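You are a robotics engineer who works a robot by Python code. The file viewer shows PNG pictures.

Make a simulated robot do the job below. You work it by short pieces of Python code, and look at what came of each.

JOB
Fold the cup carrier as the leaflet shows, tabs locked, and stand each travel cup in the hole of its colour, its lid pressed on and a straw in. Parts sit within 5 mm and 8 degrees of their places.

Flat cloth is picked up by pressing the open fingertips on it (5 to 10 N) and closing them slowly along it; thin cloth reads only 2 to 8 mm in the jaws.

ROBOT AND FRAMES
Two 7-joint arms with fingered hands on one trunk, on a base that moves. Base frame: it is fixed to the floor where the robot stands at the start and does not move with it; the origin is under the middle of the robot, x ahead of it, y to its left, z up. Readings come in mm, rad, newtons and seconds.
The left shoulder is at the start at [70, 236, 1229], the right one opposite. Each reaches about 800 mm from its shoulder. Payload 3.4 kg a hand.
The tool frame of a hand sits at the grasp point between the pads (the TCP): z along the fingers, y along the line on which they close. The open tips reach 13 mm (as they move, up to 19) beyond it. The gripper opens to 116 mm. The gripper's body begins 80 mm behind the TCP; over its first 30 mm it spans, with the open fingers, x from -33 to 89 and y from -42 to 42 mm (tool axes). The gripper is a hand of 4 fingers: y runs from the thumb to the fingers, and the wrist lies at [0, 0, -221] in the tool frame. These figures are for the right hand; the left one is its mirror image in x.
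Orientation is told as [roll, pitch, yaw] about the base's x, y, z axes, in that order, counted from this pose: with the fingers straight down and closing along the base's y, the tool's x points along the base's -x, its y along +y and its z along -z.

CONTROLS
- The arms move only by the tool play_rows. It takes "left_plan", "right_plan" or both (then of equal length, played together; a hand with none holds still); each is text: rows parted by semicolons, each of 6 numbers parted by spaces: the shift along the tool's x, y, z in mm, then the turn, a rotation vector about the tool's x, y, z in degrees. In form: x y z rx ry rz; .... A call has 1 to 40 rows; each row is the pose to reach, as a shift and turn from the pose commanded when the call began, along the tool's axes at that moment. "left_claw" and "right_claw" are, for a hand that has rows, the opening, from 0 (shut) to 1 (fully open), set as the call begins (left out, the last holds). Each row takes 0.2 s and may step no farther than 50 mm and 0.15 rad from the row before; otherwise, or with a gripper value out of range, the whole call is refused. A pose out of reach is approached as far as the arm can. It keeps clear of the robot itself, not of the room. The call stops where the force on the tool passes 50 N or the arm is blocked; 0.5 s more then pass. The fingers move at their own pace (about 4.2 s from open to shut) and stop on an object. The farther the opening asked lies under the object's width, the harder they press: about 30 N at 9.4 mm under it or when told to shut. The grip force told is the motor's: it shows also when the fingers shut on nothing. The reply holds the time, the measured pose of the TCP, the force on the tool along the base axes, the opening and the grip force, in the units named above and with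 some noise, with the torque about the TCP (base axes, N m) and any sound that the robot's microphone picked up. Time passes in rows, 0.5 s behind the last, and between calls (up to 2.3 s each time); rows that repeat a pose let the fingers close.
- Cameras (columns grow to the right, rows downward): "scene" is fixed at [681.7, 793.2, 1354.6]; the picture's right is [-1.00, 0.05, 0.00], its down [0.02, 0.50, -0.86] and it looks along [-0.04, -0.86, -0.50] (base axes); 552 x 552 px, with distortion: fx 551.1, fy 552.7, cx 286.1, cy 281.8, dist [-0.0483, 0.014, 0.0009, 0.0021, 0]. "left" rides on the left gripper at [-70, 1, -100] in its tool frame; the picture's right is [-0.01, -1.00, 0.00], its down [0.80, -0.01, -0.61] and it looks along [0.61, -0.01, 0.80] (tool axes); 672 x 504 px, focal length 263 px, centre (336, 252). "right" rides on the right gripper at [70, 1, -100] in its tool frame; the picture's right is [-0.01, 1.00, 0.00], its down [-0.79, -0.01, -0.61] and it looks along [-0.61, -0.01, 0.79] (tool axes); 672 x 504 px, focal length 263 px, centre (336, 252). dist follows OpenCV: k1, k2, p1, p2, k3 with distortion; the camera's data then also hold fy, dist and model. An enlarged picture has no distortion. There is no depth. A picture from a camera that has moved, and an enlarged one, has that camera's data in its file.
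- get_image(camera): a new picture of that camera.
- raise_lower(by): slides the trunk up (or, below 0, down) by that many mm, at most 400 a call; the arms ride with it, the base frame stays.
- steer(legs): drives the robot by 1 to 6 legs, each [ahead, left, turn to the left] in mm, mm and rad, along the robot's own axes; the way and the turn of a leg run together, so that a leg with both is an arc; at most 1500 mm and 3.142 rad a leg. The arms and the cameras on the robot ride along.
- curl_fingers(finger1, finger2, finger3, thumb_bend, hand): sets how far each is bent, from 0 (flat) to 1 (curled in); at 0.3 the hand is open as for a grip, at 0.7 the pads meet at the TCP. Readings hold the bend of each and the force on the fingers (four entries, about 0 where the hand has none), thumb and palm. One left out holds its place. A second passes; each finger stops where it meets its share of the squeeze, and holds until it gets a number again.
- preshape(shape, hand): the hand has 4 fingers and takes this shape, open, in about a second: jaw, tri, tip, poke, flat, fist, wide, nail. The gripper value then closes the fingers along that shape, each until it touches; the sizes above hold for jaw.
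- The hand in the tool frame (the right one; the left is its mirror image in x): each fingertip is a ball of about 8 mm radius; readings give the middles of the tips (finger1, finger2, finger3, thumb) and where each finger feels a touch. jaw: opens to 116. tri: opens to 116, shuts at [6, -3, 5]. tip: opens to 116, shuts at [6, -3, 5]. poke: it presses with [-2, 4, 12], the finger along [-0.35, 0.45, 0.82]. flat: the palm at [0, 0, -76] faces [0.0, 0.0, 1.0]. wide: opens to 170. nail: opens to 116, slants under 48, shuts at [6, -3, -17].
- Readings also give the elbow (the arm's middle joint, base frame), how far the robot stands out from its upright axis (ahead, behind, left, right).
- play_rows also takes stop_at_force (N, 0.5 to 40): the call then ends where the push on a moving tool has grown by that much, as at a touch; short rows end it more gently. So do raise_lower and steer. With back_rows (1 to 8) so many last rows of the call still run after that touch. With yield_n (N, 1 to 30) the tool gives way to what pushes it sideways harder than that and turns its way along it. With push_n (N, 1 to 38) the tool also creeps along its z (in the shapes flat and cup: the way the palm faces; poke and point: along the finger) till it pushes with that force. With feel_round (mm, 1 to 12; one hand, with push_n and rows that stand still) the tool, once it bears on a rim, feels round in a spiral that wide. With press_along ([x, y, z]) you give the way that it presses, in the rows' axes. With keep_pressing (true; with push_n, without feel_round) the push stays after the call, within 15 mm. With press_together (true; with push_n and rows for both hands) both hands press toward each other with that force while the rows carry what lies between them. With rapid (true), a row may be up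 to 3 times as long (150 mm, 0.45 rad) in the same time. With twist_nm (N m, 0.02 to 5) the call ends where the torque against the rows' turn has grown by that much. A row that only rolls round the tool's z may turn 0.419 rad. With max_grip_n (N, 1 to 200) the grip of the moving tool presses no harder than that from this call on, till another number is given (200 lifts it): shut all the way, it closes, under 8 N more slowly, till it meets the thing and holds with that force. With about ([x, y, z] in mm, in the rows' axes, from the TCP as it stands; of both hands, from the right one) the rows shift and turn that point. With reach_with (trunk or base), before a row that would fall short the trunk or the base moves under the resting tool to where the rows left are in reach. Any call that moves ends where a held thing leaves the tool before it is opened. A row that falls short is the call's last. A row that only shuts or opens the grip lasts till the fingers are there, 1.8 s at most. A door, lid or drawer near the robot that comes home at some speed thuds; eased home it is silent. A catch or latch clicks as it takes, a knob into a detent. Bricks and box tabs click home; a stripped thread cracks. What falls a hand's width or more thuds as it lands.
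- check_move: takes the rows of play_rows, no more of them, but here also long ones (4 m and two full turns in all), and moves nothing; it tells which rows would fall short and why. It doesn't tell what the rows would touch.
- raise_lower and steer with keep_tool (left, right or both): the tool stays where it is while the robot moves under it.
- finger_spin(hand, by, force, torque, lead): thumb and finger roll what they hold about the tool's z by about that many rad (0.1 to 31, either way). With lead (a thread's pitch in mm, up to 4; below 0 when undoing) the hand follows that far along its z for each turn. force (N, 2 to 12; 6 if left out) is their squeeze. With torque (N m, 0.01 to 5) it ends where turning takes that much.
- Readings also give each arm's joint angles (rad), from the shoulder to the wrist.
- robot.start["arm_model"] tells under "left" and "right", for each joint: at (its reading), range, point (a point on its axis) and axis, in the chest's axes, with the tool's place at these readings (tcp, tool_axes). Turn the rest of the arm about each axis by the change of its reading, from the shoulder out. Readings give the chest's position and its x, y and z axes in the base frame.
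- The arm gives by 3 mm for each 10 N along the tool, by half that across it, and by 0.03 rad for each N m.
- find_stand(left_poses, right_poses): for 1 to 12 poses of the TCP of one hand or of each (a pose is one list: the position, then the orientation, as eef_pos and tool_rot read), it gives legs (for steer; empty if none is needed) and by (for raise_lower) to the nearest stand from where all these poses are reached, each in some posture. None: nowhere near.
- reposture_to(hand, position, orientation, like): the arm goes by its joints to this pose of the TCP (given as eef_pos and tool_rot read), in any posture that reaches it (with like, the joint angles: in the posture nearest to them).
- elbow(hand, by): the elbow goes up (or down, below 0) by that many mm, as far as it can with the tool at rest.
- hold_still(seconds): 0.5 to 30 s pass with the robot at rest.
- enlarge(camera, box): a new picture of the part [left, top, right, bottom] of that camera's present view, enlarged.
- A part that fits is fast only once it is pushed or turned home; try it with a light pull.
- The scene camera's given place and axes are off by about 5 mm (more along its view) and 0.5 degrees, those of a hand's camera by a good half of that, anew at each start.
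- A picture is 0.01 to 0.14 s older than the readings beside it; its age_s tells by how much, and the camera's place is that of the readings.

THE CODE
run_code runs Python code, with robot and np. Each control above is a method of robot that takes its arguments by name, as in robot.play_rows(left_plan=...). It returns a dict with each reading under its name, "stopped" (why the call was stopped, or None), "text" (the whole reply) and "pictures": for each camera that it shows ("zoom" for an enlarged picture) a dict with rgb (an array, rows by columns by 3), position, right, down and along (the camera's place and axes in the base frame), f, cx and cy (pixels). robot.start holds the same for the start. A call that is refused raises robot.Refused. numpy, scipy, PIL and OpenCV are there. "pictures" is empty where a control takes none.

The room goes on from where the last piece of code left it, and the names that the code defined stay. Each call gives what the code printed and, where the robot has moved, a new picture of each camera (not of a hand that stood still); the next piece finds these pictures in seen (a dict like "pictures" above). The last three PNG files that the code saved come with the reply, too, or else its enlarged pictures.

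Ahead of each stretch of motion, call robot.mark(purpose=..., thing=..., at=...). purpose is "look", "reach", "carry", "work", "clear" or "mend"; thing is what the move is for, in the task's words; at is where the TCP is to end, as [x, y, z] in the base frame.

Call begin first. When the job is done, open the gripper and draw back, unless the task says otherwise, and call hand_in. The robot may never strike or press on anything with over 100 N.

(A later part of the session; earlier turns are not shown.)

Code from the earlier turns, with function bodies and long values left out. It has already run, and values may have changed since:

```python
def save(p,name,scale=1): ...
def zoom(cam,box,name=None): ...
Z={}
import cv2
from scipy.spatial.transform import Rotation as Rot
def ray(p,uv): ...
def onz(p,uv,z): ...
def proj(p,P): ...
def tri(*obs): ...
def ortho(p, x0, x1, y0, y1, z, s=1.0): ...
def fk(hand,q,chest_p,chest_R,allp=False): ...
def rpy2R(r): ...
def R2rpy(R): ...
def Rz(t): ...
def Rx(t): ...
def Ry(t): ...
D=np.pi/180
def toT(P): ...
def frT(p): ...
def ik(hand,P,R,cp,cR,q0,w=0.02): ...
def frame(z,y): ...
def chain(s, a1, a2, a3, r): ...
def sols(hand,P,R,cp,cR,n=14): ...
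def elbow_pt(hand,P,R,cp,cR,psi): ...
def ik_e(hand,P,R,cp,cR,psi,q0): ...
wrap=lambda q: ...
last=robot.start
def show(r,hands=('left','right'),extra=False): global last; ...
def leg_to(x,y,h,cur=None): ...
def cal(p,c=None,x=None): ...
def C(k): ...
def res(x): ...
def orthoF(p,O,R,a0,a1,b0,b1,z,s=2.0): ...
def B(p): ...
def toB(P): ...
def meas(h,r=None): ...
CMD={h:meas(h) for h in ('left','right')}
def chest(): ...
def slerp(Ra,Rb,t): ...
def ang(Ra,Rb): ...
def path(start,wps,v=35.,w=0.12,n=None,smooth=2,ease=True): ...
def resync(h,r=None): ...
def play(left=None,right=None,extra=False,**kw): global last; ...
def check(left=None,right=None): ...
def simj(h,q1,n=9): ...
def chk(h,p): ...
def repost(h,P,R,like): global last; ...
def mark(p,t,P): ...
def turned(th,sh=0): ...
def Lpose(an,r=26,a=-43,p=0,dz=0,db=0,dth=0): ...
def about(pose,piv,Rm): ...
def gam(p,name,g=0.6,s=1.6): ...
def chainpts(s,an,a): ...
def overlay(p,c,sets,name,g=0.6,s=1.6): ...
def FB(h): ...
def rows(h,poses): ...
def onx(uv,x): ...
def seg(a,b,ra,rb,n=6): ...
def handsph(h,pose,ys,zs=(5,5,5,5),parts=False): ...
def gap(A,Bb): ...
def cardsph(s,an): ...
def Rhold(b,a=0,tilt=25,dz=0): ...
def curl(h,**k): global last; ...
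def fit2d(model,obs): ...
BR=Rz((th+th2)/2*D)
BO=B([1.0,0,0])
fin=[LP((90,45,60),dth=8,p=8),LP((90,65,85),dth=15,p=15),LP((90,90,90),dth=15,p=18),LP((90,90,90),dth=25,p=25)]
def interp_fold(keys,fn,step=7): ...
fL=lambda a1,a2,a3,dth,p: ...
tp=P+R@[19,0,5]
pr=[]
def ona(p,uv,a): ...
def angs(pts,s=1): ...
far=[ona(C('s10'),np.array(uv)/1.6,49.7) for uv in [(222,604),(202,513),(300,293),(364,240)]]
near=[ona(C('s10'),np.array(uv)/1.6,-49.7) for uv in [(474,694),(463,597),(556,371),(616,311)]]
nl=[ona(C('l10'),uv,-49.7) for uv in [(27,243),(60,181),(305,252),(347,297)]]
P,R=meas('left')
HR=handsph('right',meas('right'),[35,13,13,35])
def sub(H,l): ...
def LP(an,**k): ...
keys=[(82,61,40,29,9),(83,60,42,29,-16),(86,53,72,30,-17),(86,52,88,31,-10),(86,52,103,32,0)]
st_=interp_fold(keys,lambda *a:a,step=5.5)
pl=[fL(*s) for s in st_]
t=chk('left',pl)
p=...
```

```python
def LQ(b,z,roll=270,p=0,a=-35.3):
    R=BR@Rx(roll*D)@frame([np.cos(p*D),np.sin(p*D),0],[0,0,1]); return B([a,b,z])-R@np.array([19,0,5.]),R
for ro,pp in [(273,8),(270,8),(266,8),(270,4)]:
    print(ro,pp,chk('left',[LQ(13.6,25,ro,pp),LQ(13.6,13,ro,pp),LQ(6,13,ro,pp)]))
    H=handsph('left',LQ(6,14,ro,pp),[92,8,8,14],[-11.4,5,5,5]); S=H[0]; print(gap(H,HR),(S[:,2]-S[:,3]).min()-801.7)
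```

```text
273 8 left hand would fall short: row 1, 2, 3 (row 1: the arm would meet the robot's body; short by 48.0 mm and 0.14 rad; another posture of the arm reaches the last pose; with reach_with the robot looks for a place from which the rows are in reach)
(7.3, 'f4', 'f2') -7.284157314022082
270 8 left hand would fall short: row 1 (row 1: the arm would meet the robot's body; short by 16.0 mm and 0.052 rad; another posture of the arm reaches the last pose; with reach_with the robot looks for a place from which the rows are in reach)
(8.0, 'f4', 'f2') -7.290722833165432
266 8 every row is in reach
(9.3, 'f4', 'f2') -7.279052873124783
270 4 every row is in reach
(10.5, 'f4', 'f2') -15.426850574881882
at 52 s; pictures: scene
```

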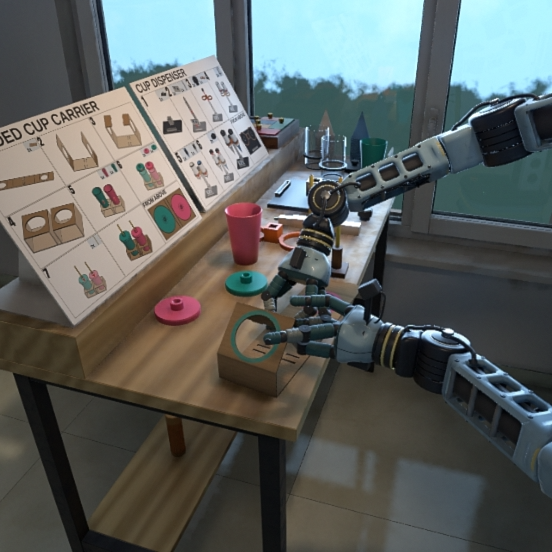

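```python
pl=path(CMD['left'],[LQ(15,45,269,3),LQ(14.5,24,268,5)],v=10)
print(chk('left',pl))
mark('work','teal tabs of the cup carrier: into their slots',LQ(8,15,268,5)[0])
r=play(left=pl+[pl[-1]]*2,extra=True); print(FB('left'),FB('right'))
Z['l11']=zoom('left',[250,200,430,335]); gam(Z['l11'],'a.png',0.7,1.5)
Z['r11']=zoom('right',[260,180,430,307]); gam(Z['r11'],'b.png',0.6,1.5)
Z['s11']=zoom('scene',[200,300,320,420]); overlay(Z['s11'],'s',[chainpts(1,(70,102,75),a) for a in (-49.7,49.7)],'c.png',0.6,1.6)
```

```text
every row is in reach
t 53.9 stopped: None
left pos [636.0, 113.9, 845.3] rot [-0.378, -1.481, -0.168] F [1.1, -0.9, 0.7] M [-0.05, -0.02, 0.01] w 93.0 g 6.4
    fingers bend [0.0, 0.71, 0.7, 0.67] ff [0.1, 6.0, 6.9, 0.1, 0.0, 0.0] tips [[-19.6, 92.6, -12.3], [18.2, 6.5, 2.8], [18.9, -8.6, 4.0], [-19.4, -14.0, 5.5]] 
    q [-0.218, -0.12, -0.637, 1.44, -1.929, -0.747, -2.857] elbow [372.6, 510.2, 959.3]
right pos [643.4, 42.7, 829.4] rot [0.01, -0.741, 0.981] F [0.1, 2.7, 11.7] M [0.01, 0.04, -0.07] w 55.5 g 5.8
    fingers bend [0.51, 0.67, 0.67, 0.51] ff [5.6, 0.1, 0.1, 0.1, 6.4, 0.0] tips [[18.9, 35.8, 5.4], [-19.0, 12.5, 4.7], [-18.4, -12.7, 5.9], [19.5, -35.1, 4.9]] 
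    q [1.115, 0.478, -1.604, 1.101, -1.038, 0.86, 0.202] elbow [284.7, -67.4, 1115.0]
  > left_mean force: [0.57, -1.38, 0.12]
  > left_touch: [-, [17.9, 0.7, 3.0], [20.5, -3.0, 4.8], -]
  > right_mean force: [0.56, 1.81, 12.17]
  > right_touch: [[23.3, 38.8, 14.4], -, -, [23.5, -38.1, 13.1]]
  > left joints allow a turn about the tool's z of: [0.0, -5.934]
(array([ 1.203, -0.884,  0.12 ]), array([-0.032, -0.043,  0.01 ])) (array([-0.461,  1.838, 12.17 ]), array([-0.012,  0.039, -0.07 ]))
at 54 s; pictures: scene, left, a.png, b.png, c.png
```

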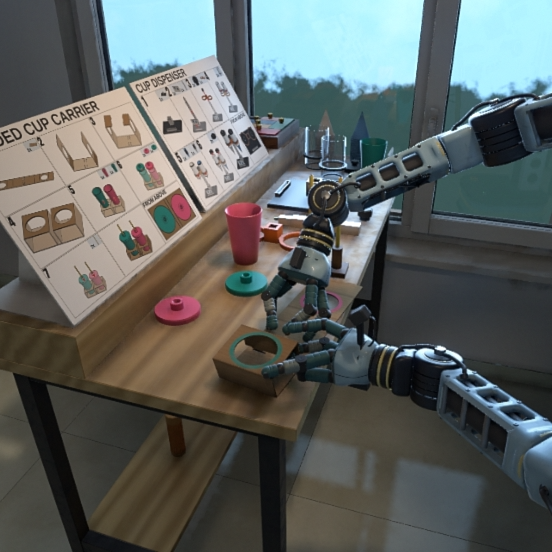

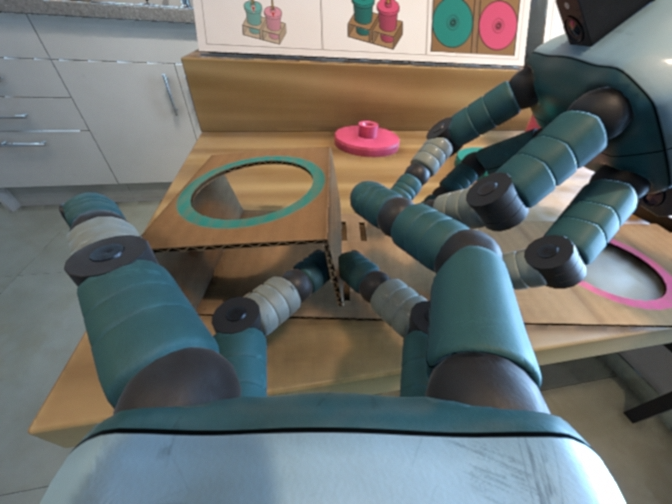

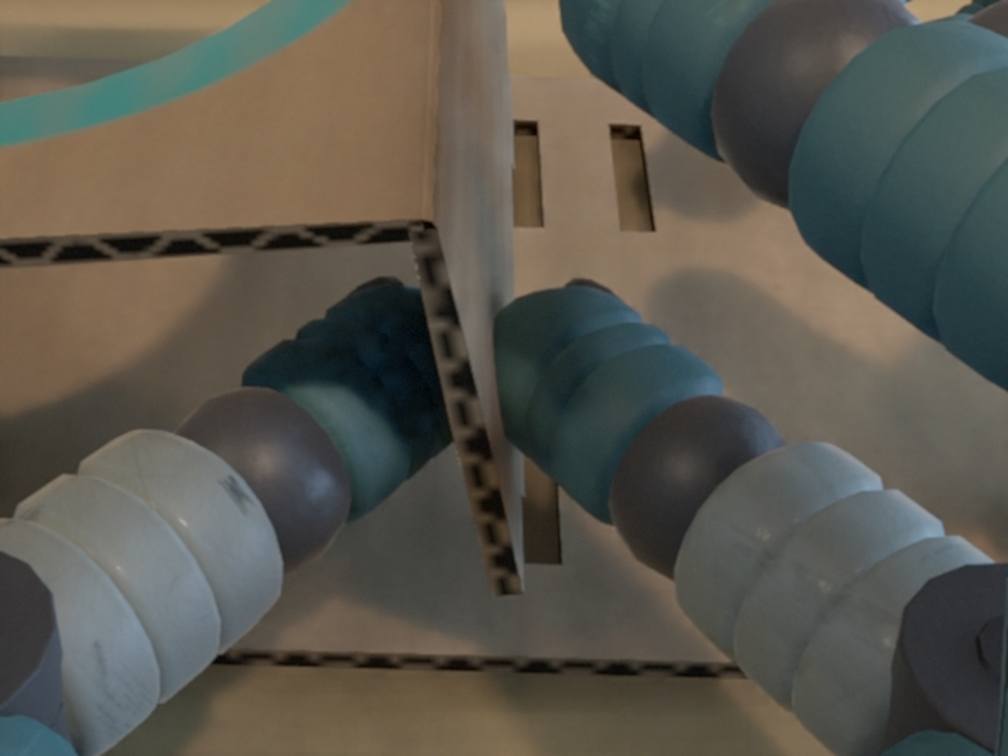

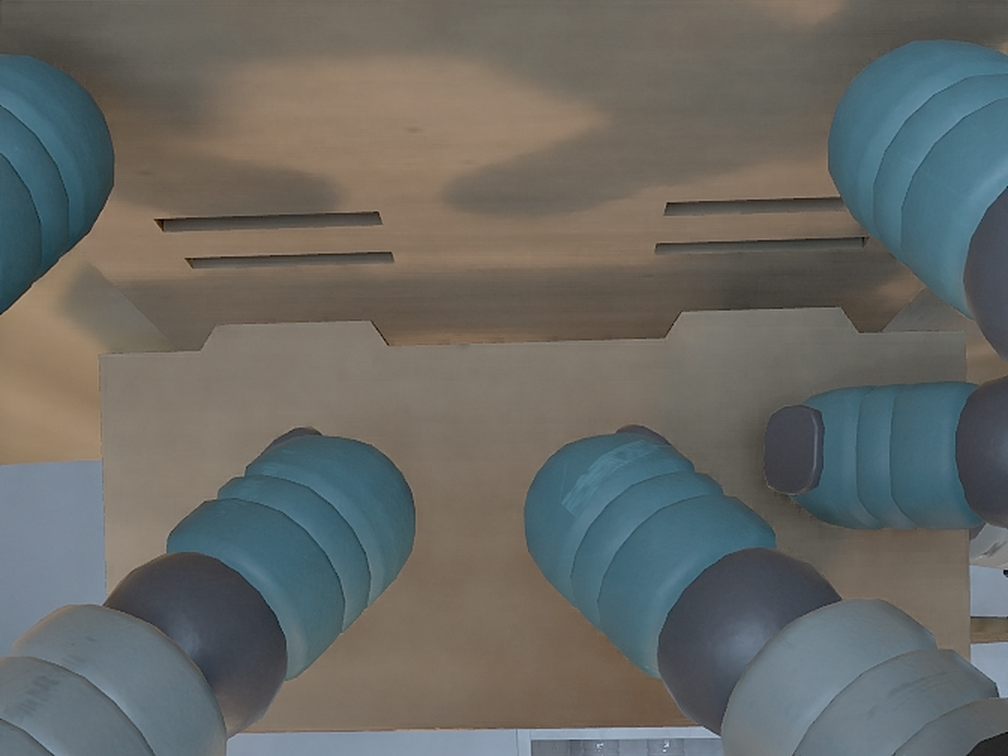

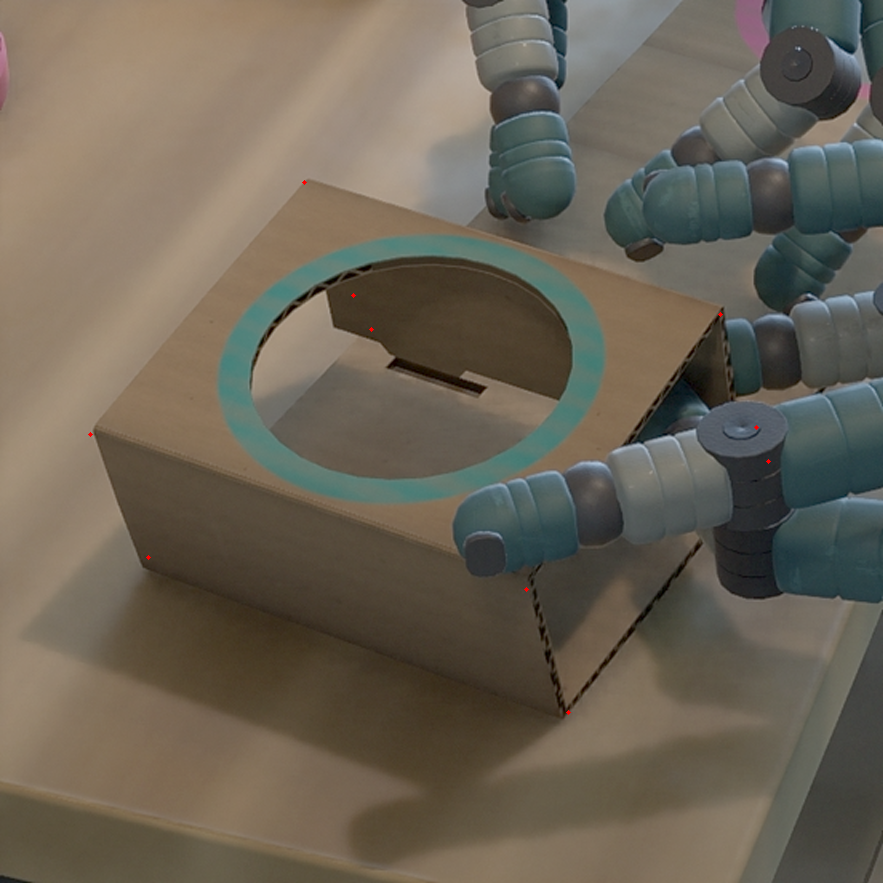

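```python
c=C('l11')
print('base near edge',toB(onz(c,np.array((500,657))/1.5,804.7)))
a0=toB(onz(c,np.array((500,657))/1.5,804.7))[0]
e=ona(c,np.array((508,594))/1.5,a0); h3=ona(c,np.array((424,231))/1.5,a0); print('end',e,'h3',h3,np.linalg.norm(e-h3),np.arctan2(*(e-h3)[[2,1]])/D)
print('near slot edge',toB(onz(c,np.array((561,563))/1.5,804.7)),'far slot edge',toB(onz(c,np.array((543,227))/1.5,804.7)),toB(onz(c,np.array((538,121))/1.5,804.7)),'pink far',toB(onz(c,np.array((620,231))/1.5,804.7)),toB(onz(c,np.array((655,231))/1.5,804.7)))
```

```text
base near edge [-51.602  11.18    1.5  ]
end [-51.602  11.051  11.37 ] h3 [-51.602  19.736  53.493] 43.00961604432966 -101.65012434390957
near slot edge [-40.247   4.97    1.5  ] far slot edge [12.992  5.376  1.5  ] [36.227  5.458  1.5  ] pink far [12.855 -4.483  1.5  ] [13.16  -9.002  1.5  ]
at 54 s; pictures: none, as the robot has not moved
```

```python
r=play(left=[LQ(12.3,21.5,268,5),LQ(11,18.3,268,5)]); print(FB('left'),FB('right'))
Z['l11']=zoom('left',[290,210,410,330]); gam(Z['l11'],'a.png',0.7,1.5)
Z['r11']=zoom('right',[260,180,430,307]); gam(Z['r11'],'b.png',0.6,1.5)
Z['s11']=zoom('scene',[220,320,300,400]); gam(Z['s11'],'c.png',0.5,1.6)
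```

```text
t 55.3 stopped: None
left pos [634.1, 112.6, 839.2] rot [-0.373, -1.48, -0.173] F [0.1, -0.7, 0.8] M [-0.07, -0.04, -0.01] w 93.0 g 6.1
right pos [643.4, 42.7, 829.4] rot [0.01, -0.741, 0.981] F [-0.2, 2.3, 11.6] M [-0.03, 0.04, -0.05] w 55.5 g 5.8
  > left_touch: [-, [17.9, 0.5, 2.8], [19.7, -3.4, 4.2], -]
  > right_touch: [[23.0, 39.0, 13.8], -, -, [22.8, -38.1, 12.2]]
  > left joints allow a turn about the tool's z of: [0.175, -5.76]
(array([ 0.449, -0.546,  0.8  ]), array([-0.039, -0.071, -0.01 ])) (array([-1.365,  1.862, 11.6  ]), array([-0.046,  0.019, -0.05 ]))
at 55 s; pictures: scene, left, a.png, b.png, c.png
```

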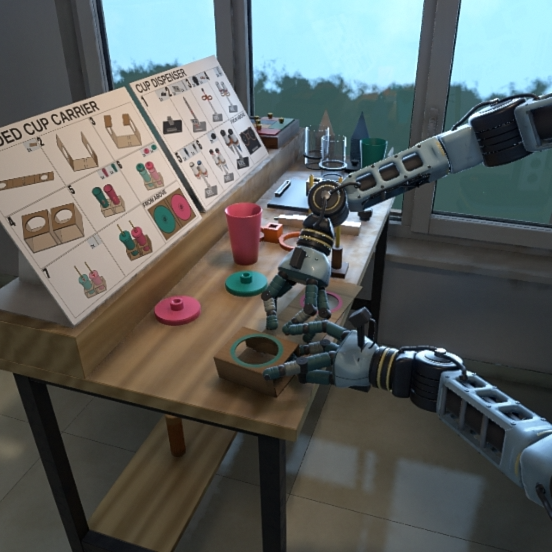

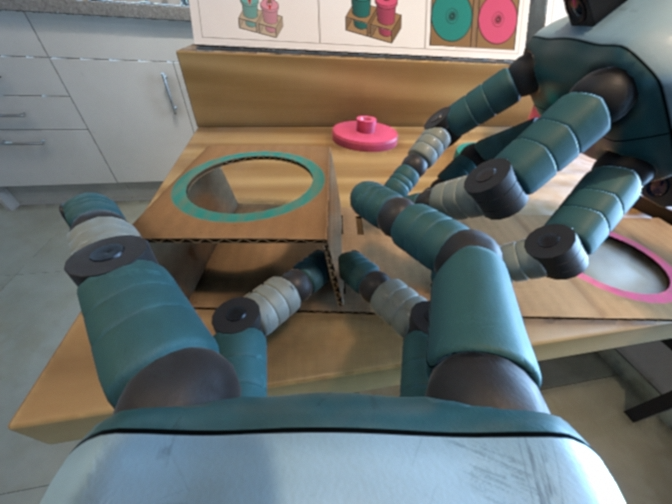

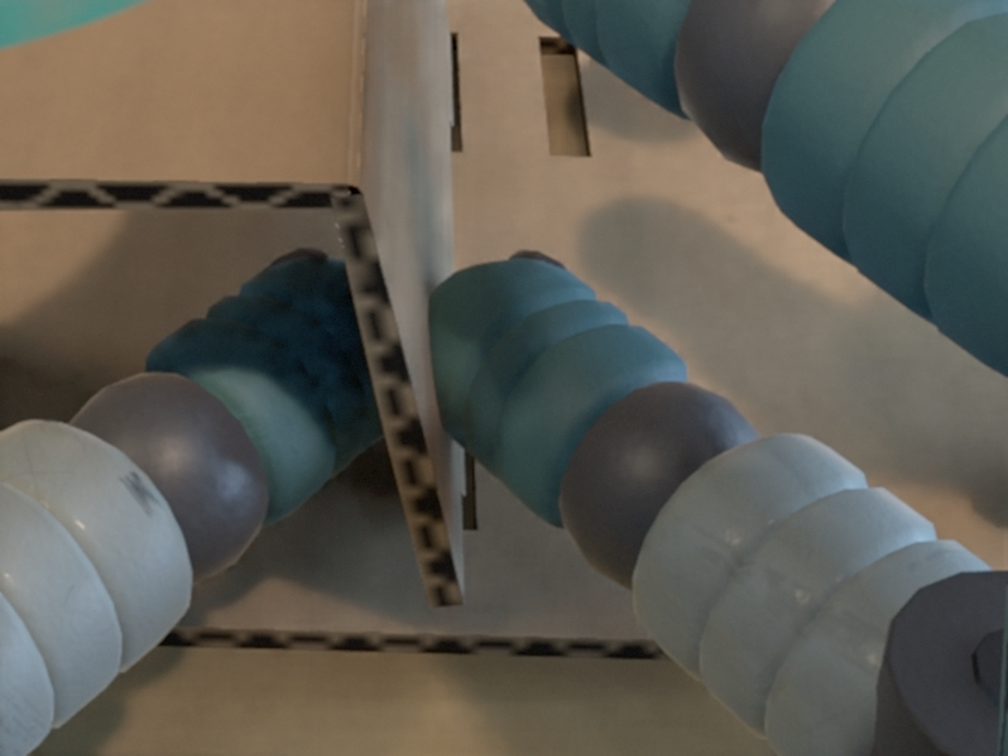

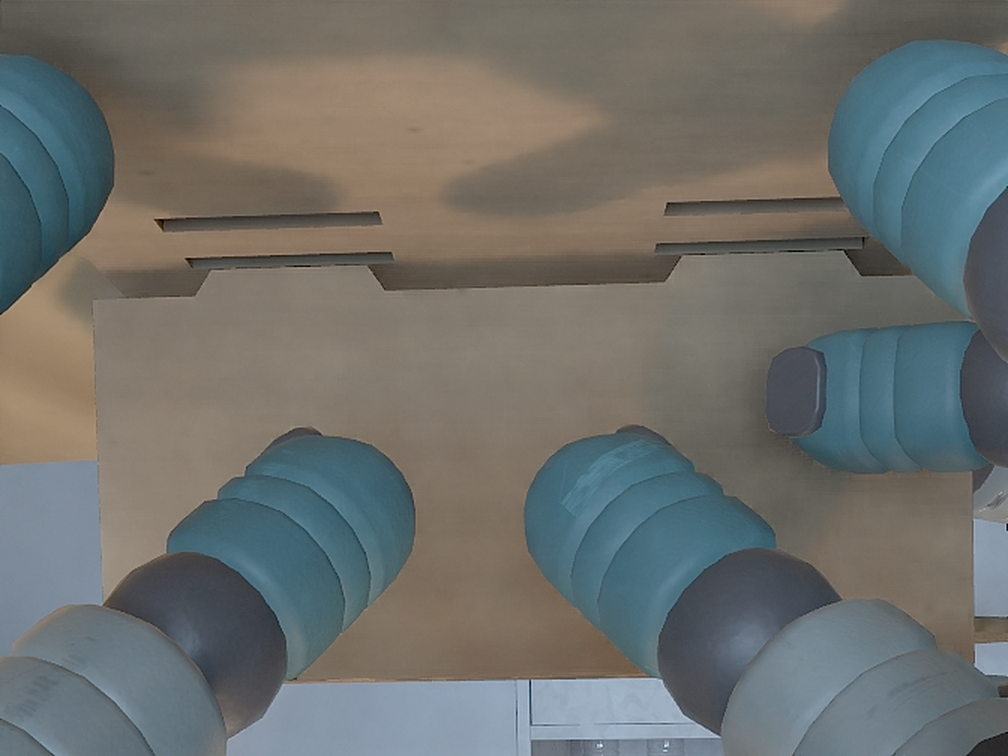

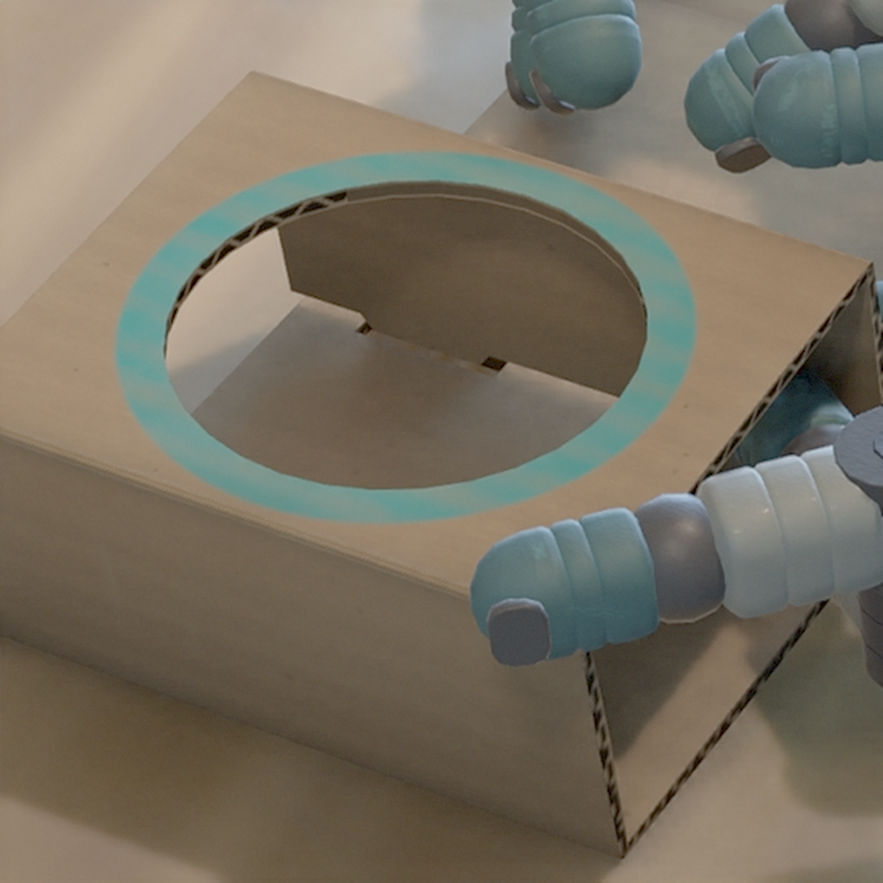

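```python
P,R=meas('left'); print(last['left_finger forces'],[toB(P+R@t).round(1) for t in last['left_fingertips']])
pl=[LQ(10.6,17.5,270,3.5),LQ(10.2,16.3,271.5,2),LQ(9.7,15,272,2),LQ(9.2,14,272,2),LQ(8.7,13,272,2),LQ(8.2,12,272,2),LQ(8,11.5,272,2)]
t=chk('left',pl); print(t)
if t.startswith('every'):
    r=play(left=pl,stop_at_force=7,extra=True); print(FB('left'),FB('right'))
    P,R=meas('left'); print([toB(P+R@t).round(1) for t in last['left_fingertips']])
    Z['l11']=zoom('left',[290,210,410,330]); gam(Z['l11'],'a.png',0.7,1.5)
    Z['r11']=zoom('right',[260,180,430,307]); gam(Z['r11'],'b.png',0.6,1.5)
    Z['s11']=zoom('scene',[205,305,315,415]); gam(Z['s11'],'c.png',0.5,1.6)
```

```text
[0.1, 6.1, 6.8, 0.1, 0.1, 0.0] [array([-49.6, 105.1,  53.5]), array([-37.7,  17.8,  17.4]), array([-36.5,   2.7,  17.1]), array([-31.8,  -1.4,  55.3])]
every row is in reach
t 56.8 stopped: None
left pos [631.1, 110.4, 836.3] rot [0.783, -1.523, -1.322] F [2.5, 2.1, 5.8] M [-0.04, -0.03, 0.02] w 93.0 g 7.0
    fingers bend [0.0, 0.71, 0.71, 0.67] ff [0.0, 7.8, 6.6, 0.1, 0.1, 0.1] tips [[-19.6, 92.6, -12.3], [19.4, 6.5, 4.1], [18.9, -7.3, 2.8], [-19.4, -14.0, 5.5]] 
    q [-0.159, -0.122, -0.675, 1.314, -2.007, -0.834, -2.8] elbow [385.4, 502.7, 963.1]
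right pos [643.3, 42.7, 829.4] rot [0.009, -0.738, 0.983] F [-0.6, 1.5, 11.7] M [-0.07, 0.04, -0.03] w 55.5 g 5.7
    fingers bend [0.51, 0.67, 0.67, 0.51] ff [5.5, 0.0, 0.0, 0.0, 6.1, 0.0] tips [[18.9, 35.8, 5.4], [-19.0, 12.5, 4.7], [-18.4, -12.7, 5.9], [19.5, -35.1, 4.9]] 
    q [1.115, 0.478, -1.604, 1.1, -1.038, 0.86, 0.201] elbow [284.7, -67.4, 1115.0]
  > left_touch: [-, [17.8, 2.1, 3.1], [19.9, -2.1, 3.4], -]
  > right_touch: [[23.1, 39.5, 13.5], -, -, [23.3, -38.4, 12.2]]
  > left joints allow a turn about the tool's z of: [0.175, -5.76]
  > heard: click, click
(array([1.047, 3.093, 5.8  ]), array([-0.019, -0.046,  0.02 ])) (array([-1.291,  0.971, 11.7  ]), array([-0.081, -0.002, -0.03 ]))
[array([-52.5, 100.3,  56.2]), array([-36.9,  15.7,  13.8]), array([-38.1,   1.8,  13.9]), array([-34.1,  -6.1,  51.8])]
at 57 s; pictures: scene, left, a.png, b.png, c.png
```

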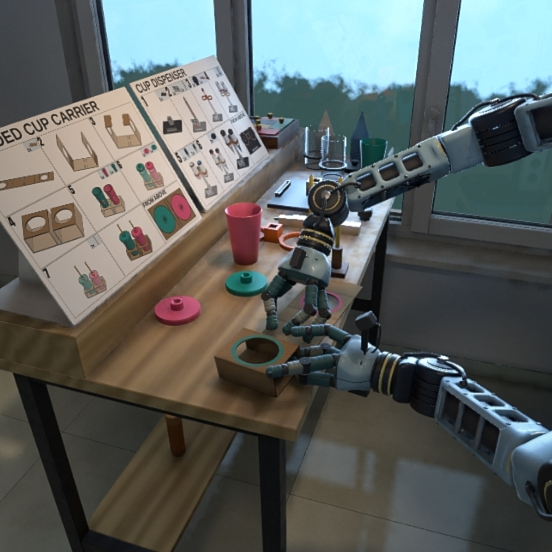

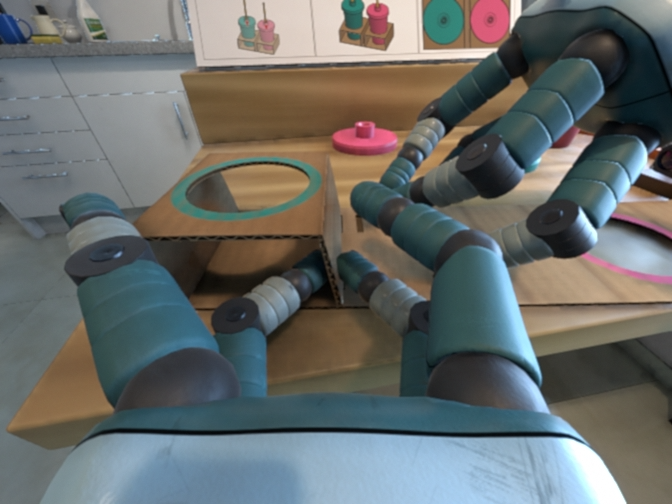

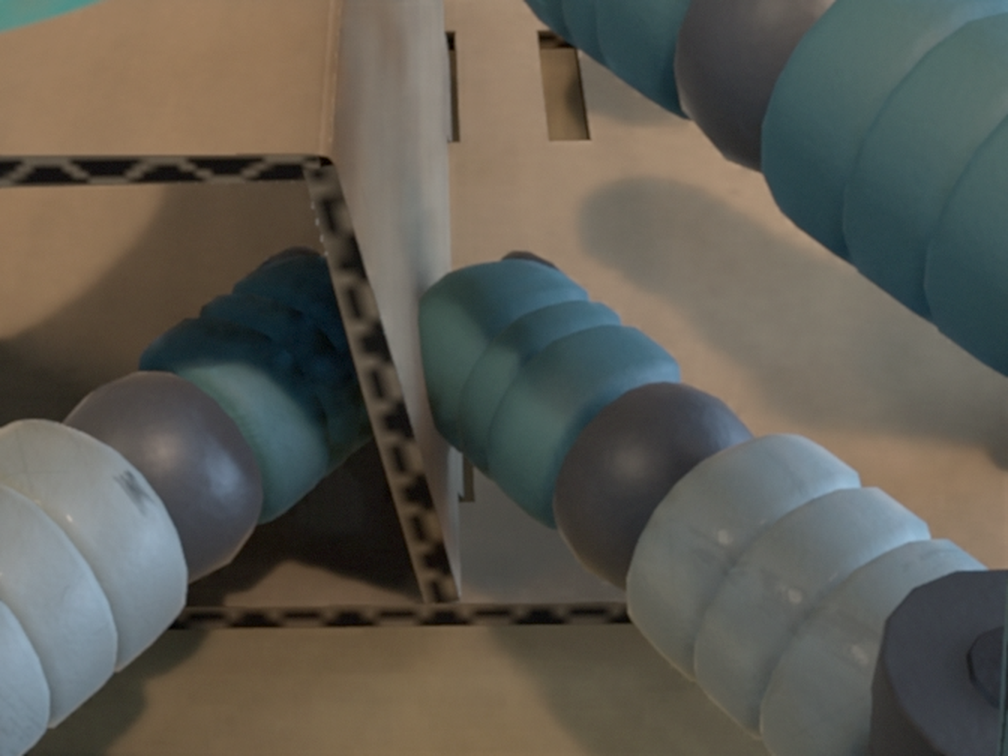

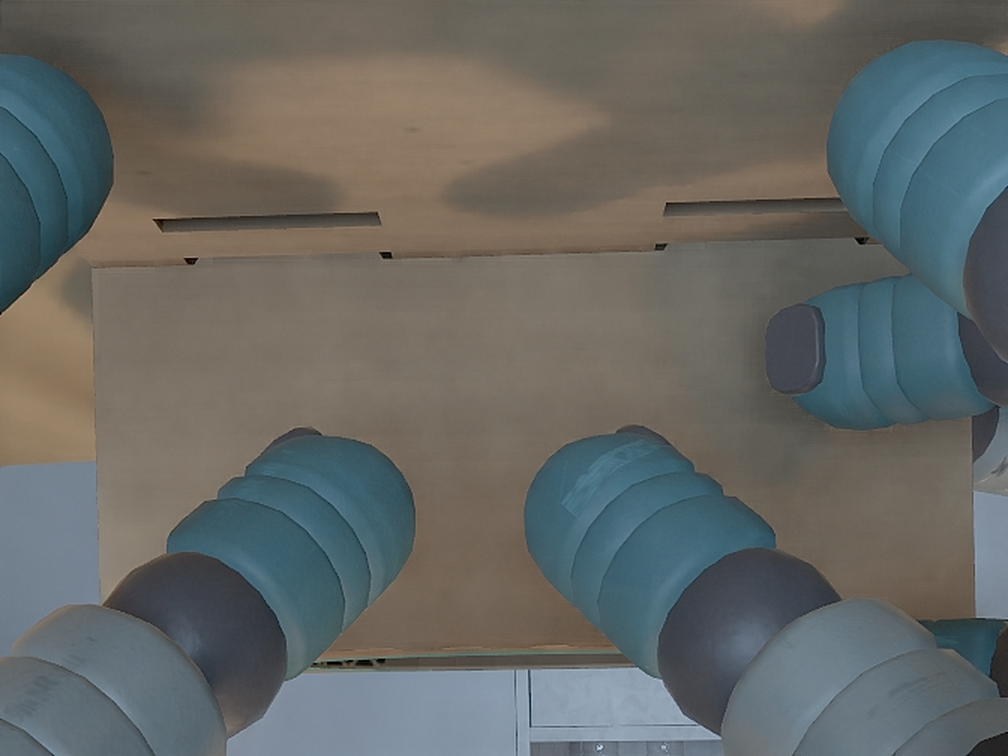

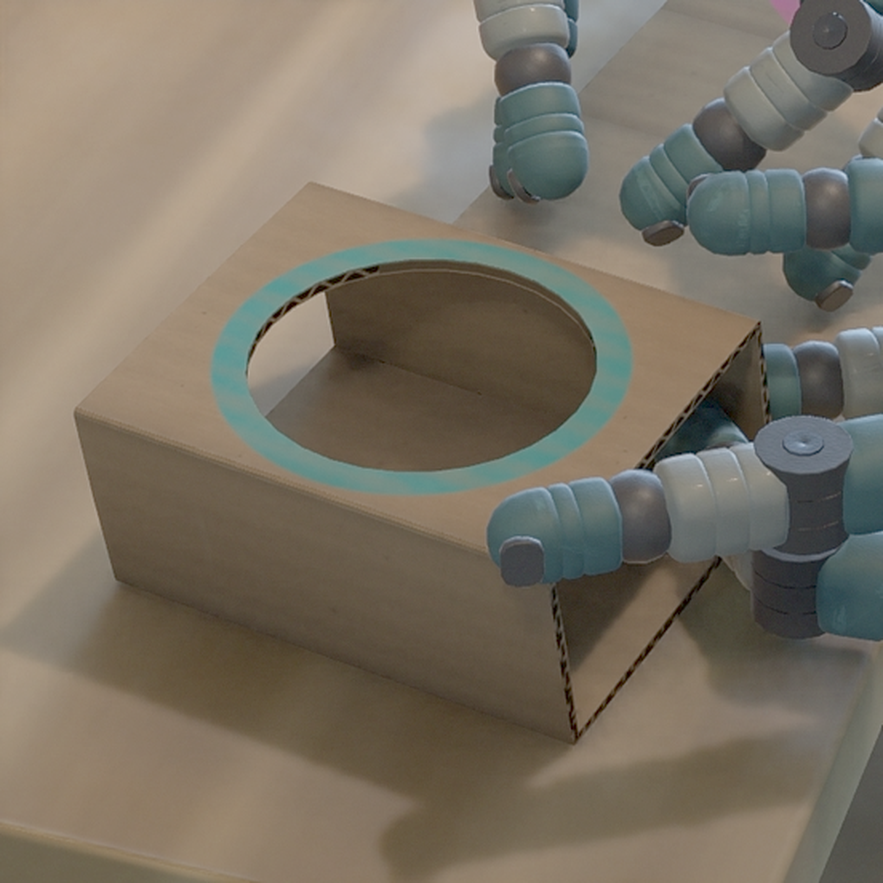

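```python
c=C('l11')
a0=toB(onz(c,np.array((470,602))/1.5,804.7))[0]
e=ona(c,np.array((441,601))/1.5,a0); h3=ona(c,np.array((319,169))/1.5,a0); print('end',e,'h3',h3,np.linalg.norm(e-h3),np.arctan2(*(e-h3)[[2,1]])/D)
c=C('s11')
far=[ona(c,np.array(uv)/1.6,49.7) for uv in [(115,580),(75,410),(311,182),(334,346)]]
near=[ona(c,np.array(uv)/1.6,-49.7) for uv in [(575,742),(553,585),(760,321),(769,420)]]
for x in (far,near): print(np.array(x)[:,1:].round(1).tolist(),angs(x))
```

```text
end [-51.532   8.058   1.644] h3 [-51.532  15.563  44.299] 43.30999600293556 -99.97911984201336
[[90.9, -1.2], [98.8, 44.8], [17.4, 45.1], [11.9, 1.2]] (array([80.2, 99.5, 83.1]), np.float64(262.8), array([46.7, 81.4, 44.3]))
[[90.4, 0.3], [97.5, 42.1], [18.0, 46.6], [13.5, 20.1]] (array([80.3, 96.4, 83.6]), np.float64(260.3), array([42.4, 79.7, 26.9]))
at 57 s; pictures: none, as the robot has not moved
```

```python
mark('work','teal box of the cup carrier: set it square',LQ(5,12.5,272,2)[0])
pl=[LQ(7,12,272,2),LQ(6,12.3,272,2),LQ(5,12.5,272,2)]
r=play(left=pl+[pl[-1]]*3,extra=True); print(FB('left'),FB('right'))
P,R=meas('left'); print([toB(P+R@t).round(1) for t in last['left_fingertips']])
def orthoA(p,a,b0,b1,z0,z1,s=6.):
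    zs=np.arange(z1,z0,-1/s); ys=np.arange(b1,b0,-1/s)
    Zz,Y=np.meshgrid(zs,ys,indexing='ij')
    uv=proj(p,BO+np.stack([np.full_like(Y,a),Y,Zz],-1)@BR.T).astype(np.float32)
    return cv2.remap(np.asarray(p['rgb']).astype(np.uint8),uv[...,0],uv[...,1],cv2.INTER_CUBIC)
Z['l11']=zoom('left',[120,160,420,385]); gam(orthoA(C('l11'),-51.5,-30,120,-15,65),'a.png',0.7,1)
Z['r11']=zoom('right',[260,180,430,307]); gam(Z['r11'],'b.png',0.6,1.5)
Z['s11']=zoom('scene',[205,305,315,415]); gam(Z['s11'],'c.png',0.5,1.6)
```

```text
t 58.1 stopped: None
left pos [629.7, 107.6, 834.9] rot [0.8, -1.52, -1.34] F [3.7, 3.6, 4.0] M [0.07, -0.05, 0.01] w 93.0 g 7.3
    fingers bend [0.0, 0.7, 0.71, 0.67] ff [0.0, 9.4, 5.2, 0.1, 0.1, 0.0] tips [[-19.6, 92.6, -12.3], [19.5, 9.3, 4.1], [19.3, -5.7, 2.6], [-19.4, -14.0, 5.5]] 
    q [-0.155, -0.129, -0.677, 1.306, -2.009, -0.84, -2.803] elbow [385.6, 498.7, 963.3]
right pos [643.3, 42.7, 829.4] rot [0.009, -0.737, 0.983] F [0.0, 0.6, 11.7] M [-0.06, 0.04, 0.0] w 55.5 g 5.6
    fingers bend [0.51, 0.67, 0.67, 0.51] ff [5.4, 0.0, 0.0, 0.1, 6.3, 0.0] tips [[18.9, 35.8, 5.4], [-19.0, 12.5, 4.7], [-18.4, -12.7, 5.9], [19.5, -35.1, 4.9]] 
    q [1.115, 0.478, -1.604, 1.098, -1.038, 0.862, 0.201] elbow [284.7, -67.4, 1115.0]
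  > left_mean force: [2.91, 3.79, 4.14]
  > left_touch: [-, [16.7, 3.1, 3.7], [20.2, 0.4, 3.0], -]
  > right_mean force: [-0.72, 0.69, 11.89]
  > right_touch: [[22.9, 38.8, 13.7], -, -, [23.7, -39.1, 12.5]]
  > left joints allow a turn about the tool's z of: [0.0, -5.76]
(array([0.52, 4.75, 4.14]), array([ 0.086, -0.006,  0.01 ])) (array([-0.974,  0.216, 11.89 ]), array([-0.072,  0.003,  0.   ]))
[array([-52.1,  97.1,  55.1]), array([-36.7,  15.4,  12.4]), array([-38.1,   0.4,  12.1]), array([-33.8,  -9.3,  50.4])]
at 58 s; pictures: scene, a.png, b.png, c.png
```

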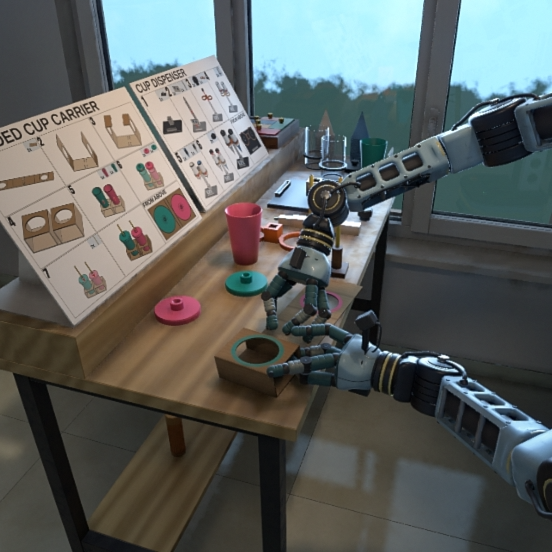

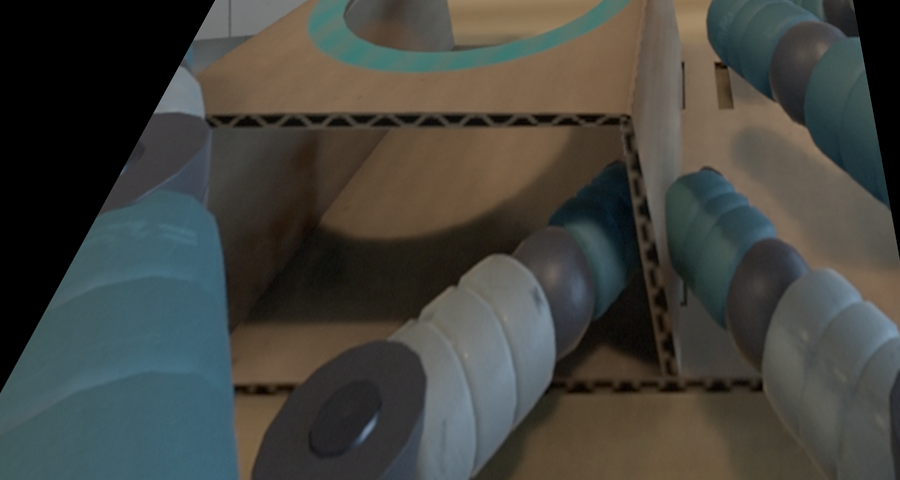

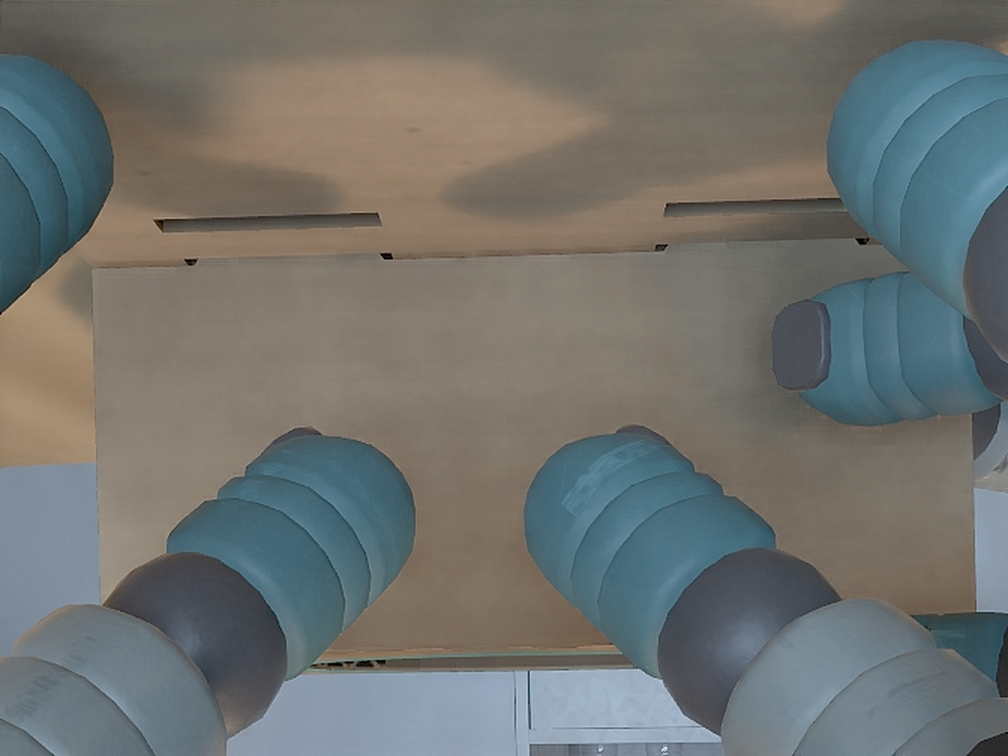

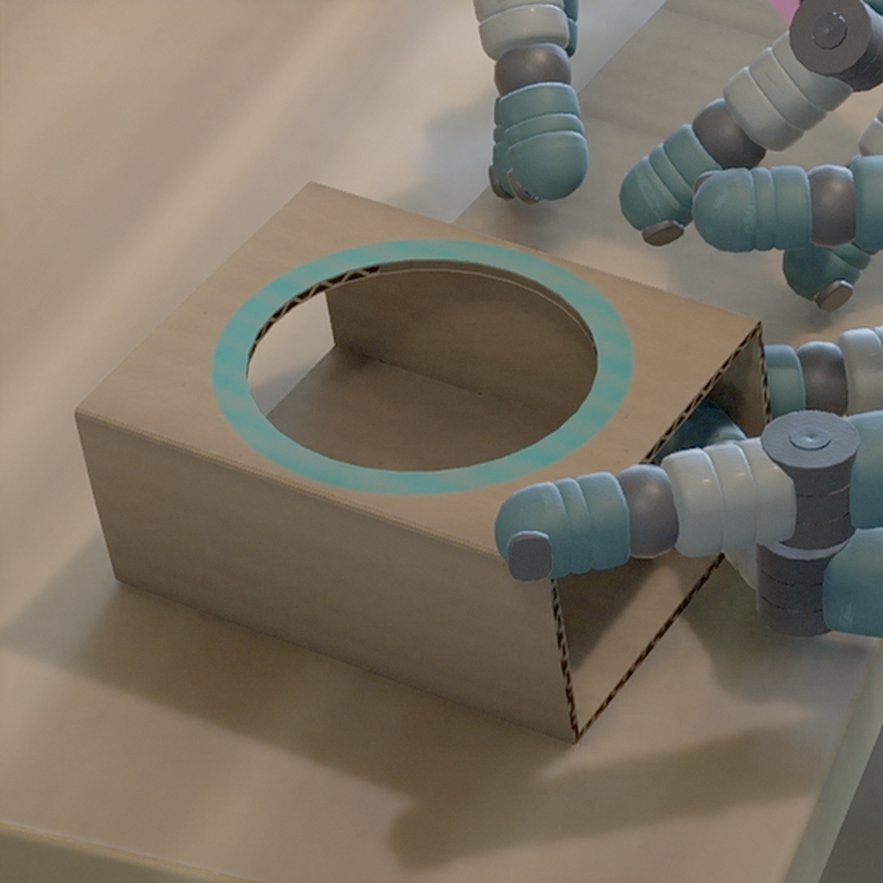

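```python
BO=B([-1.3,0,0])
def Ltop(b,z,tilt=12,a=0):
    R=BR@Rx(-tilt*D)@frame([0,0,-1],[-1,0,0]); return B([a,b,z])-R@np.array([0,0,5.]),R
P,R=CMD['left']
out1=[(P+BR@[-6,2,1.5],R),(P+BR@[-18,4,3],R),(P+BR@[-34,12,12],R)]
Pt,Rt=Ltop(72,85)
w=[(B([-95,60,110]),slerp(R,Rt,0.2)),(B([-50,100,170]),slerp(R,Rt,0.65)),(B([0,80,130]),Rt),(Pt,Rt)]
pl=out1+path(out1[-1],w)
print(len(pl),chk('left',pl+[Ltop(72,42),Ltop(55,42)]))
TB=cardsph(1,(80,100,80))
for i,f in enumerate(pl):
    y=min(66,14+3*i); H=handsph('left',f,[max(66,92-3*i),y,y,y]); print(i,gap(H,HR)[0],gap(H,TB)[0],end=' | ')
```

```text
24 every row is in reach
0 15.4 0.3 | 1 22.3 2.0 | 2 34.6 14.9 | 3 38.6 17.1 | 4 50.3 21.0 | 5 56.7 31.1 | 6 64.2 42.8 | 7 70.2 52.1 | 8 76.5 59.8 | 9 83.1 65.3 | 10 90.4 70.7 | 11 98.5 75.7 | 12 106.8 80.4 | 13 111.3 84.1 | 14 113.4 87.1 | 15 115.7 88.9 | 16 118.1 89.6 | 17 120.6 89.4 | 18 122.6 86.6 | 19 121.8 81.8 | 20 116.2 73.5 | 21 109.4 63.1 | 22 95.1 41.3 | 23 88.3 30.4 |
at 58 s; pictures: scene
```

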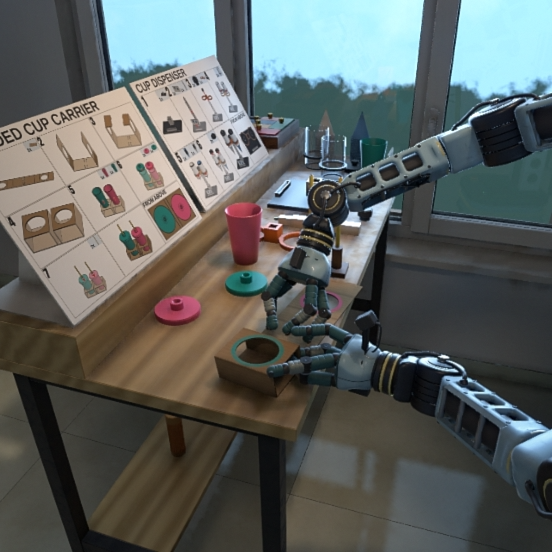

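```python
mark('clear','teal flap of the cup carrier',pl[5][0])
r=curl('left',finger2=0.63,finger3=0.65)
r=play(left=pl[:6])
mark('reach','teal deck of the cup carrier',Ltop(68,42)[0])
r=play(left=pl[6:],left_claw=1.0,extra=True)
Z['s11']=zoom('scene',[205,305,315,415]); gam(Z['s11'],'c.png',0.5,1.6)
```

```text
t 59.2 stopped: None
left pos [629.8, 107.0, 835.0] rot [0.721, -1.518, -1.263] F [-0.1, -0.3, 0.4] M [0.03, 0.0, -0.01] w 93.0 g 0.0
    fingers bend [0.0, 0.63, 0.65, 0.67] ff [0.0, 0.0, 0.1, 0.1, 0.0, 0.1] tips [[-19.6, 92.6, -12.3], [19.6, 19.1, 4.3], [18.6, -16.1, 3.3], [-19.4, -14.0, 5.5]] 
    q [-0.155, -0.131, -0.681, 1.302, -2.007, -0.84, -2.8] elbow [387.3, 499.4, 959.5]
  > left_mean force: [0.78, 1.08, 1.28]
  > right_mean force: [-0.32, 1.53, 11.8]
  > right_touch: [[22.8, 38.5, 14.4], -, -, [22.8, -38.2, 13.1]]
t 62.0 stopped: None
left pos [608.5, 165.6, 888.9] rot [-0.522, -1.313, 0.122] F [0.9, 0.4, 1.0] M [0.01, 0.0, 0.0] w 93.1 g 0.1
right pos [643.4, 42.6, 829.4] rot [0.011, -0.739, 0.981] F [-0.4, 1.7, 12.9] M [-0.08, 0.03, 0.0] w 55.4 g 5.8
  > right_touch: [[23.4, 38.7, 13.8], -, -, [22.9, -37.4, 13.5]]
  > left joints allow a turn about the tool's z of: [1.047, -6.109]
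t 67.6 stopped: None
left pos [697.1, 144.4, 893.2] rot [0.003, 0.209, 1.027] F [0.6, 0.1, -0.1] M [-0.01, 0.01, 0.01] w 116.0 g 0.1
    tip bend [0.3, 0.3, 0.3, 0.3] ff [0.1, 0.0, 0.0, 0.0, 0.0, 0.1] tips [[-18.9, 67.2, 4.7], [19.2, 66.7, 4.8], [18.9, -64.4, 4.9], [-19.4, -66.4, 5.0]] 
    q [0.846, 0.403, -0.915, 1.485, 1.012, -1.611, -2.262] elbow [651.0, 480.6, 1071.1]
right pos [643.5, 42.6, 829.4] rot [0.01, -0.739, 0.981] F [0.1, 1.4, 11.6] M [-0.08, 0.06, -0.01] w 55.4 g 6.0
    fingers bend [0.51, 0.67, 0.67, 0.51] ff [5.7, 0.1, 0.1, 0.1, 6.5, 0.0] tips [[18.9, 35.8, 5.4], [-19.0, 12.5, 4.7], [-18.4, -12.7, 5.9], [19.5, -35.1, 4.9]] 
    q [1.119, 0.485, -1.606, 1.112, -1.04, 0.859, 0.208] elbow [282.7, -68.7, 1118.3]
  > right_touch: [[22.8, 39.3, 14.5], -, -, [22.9, -37.8, 13.1]]
  > left joints allow a turn about the tool's z of: [0.698, -4.712]
at 68 s; pictures: scene, left, c.png
```

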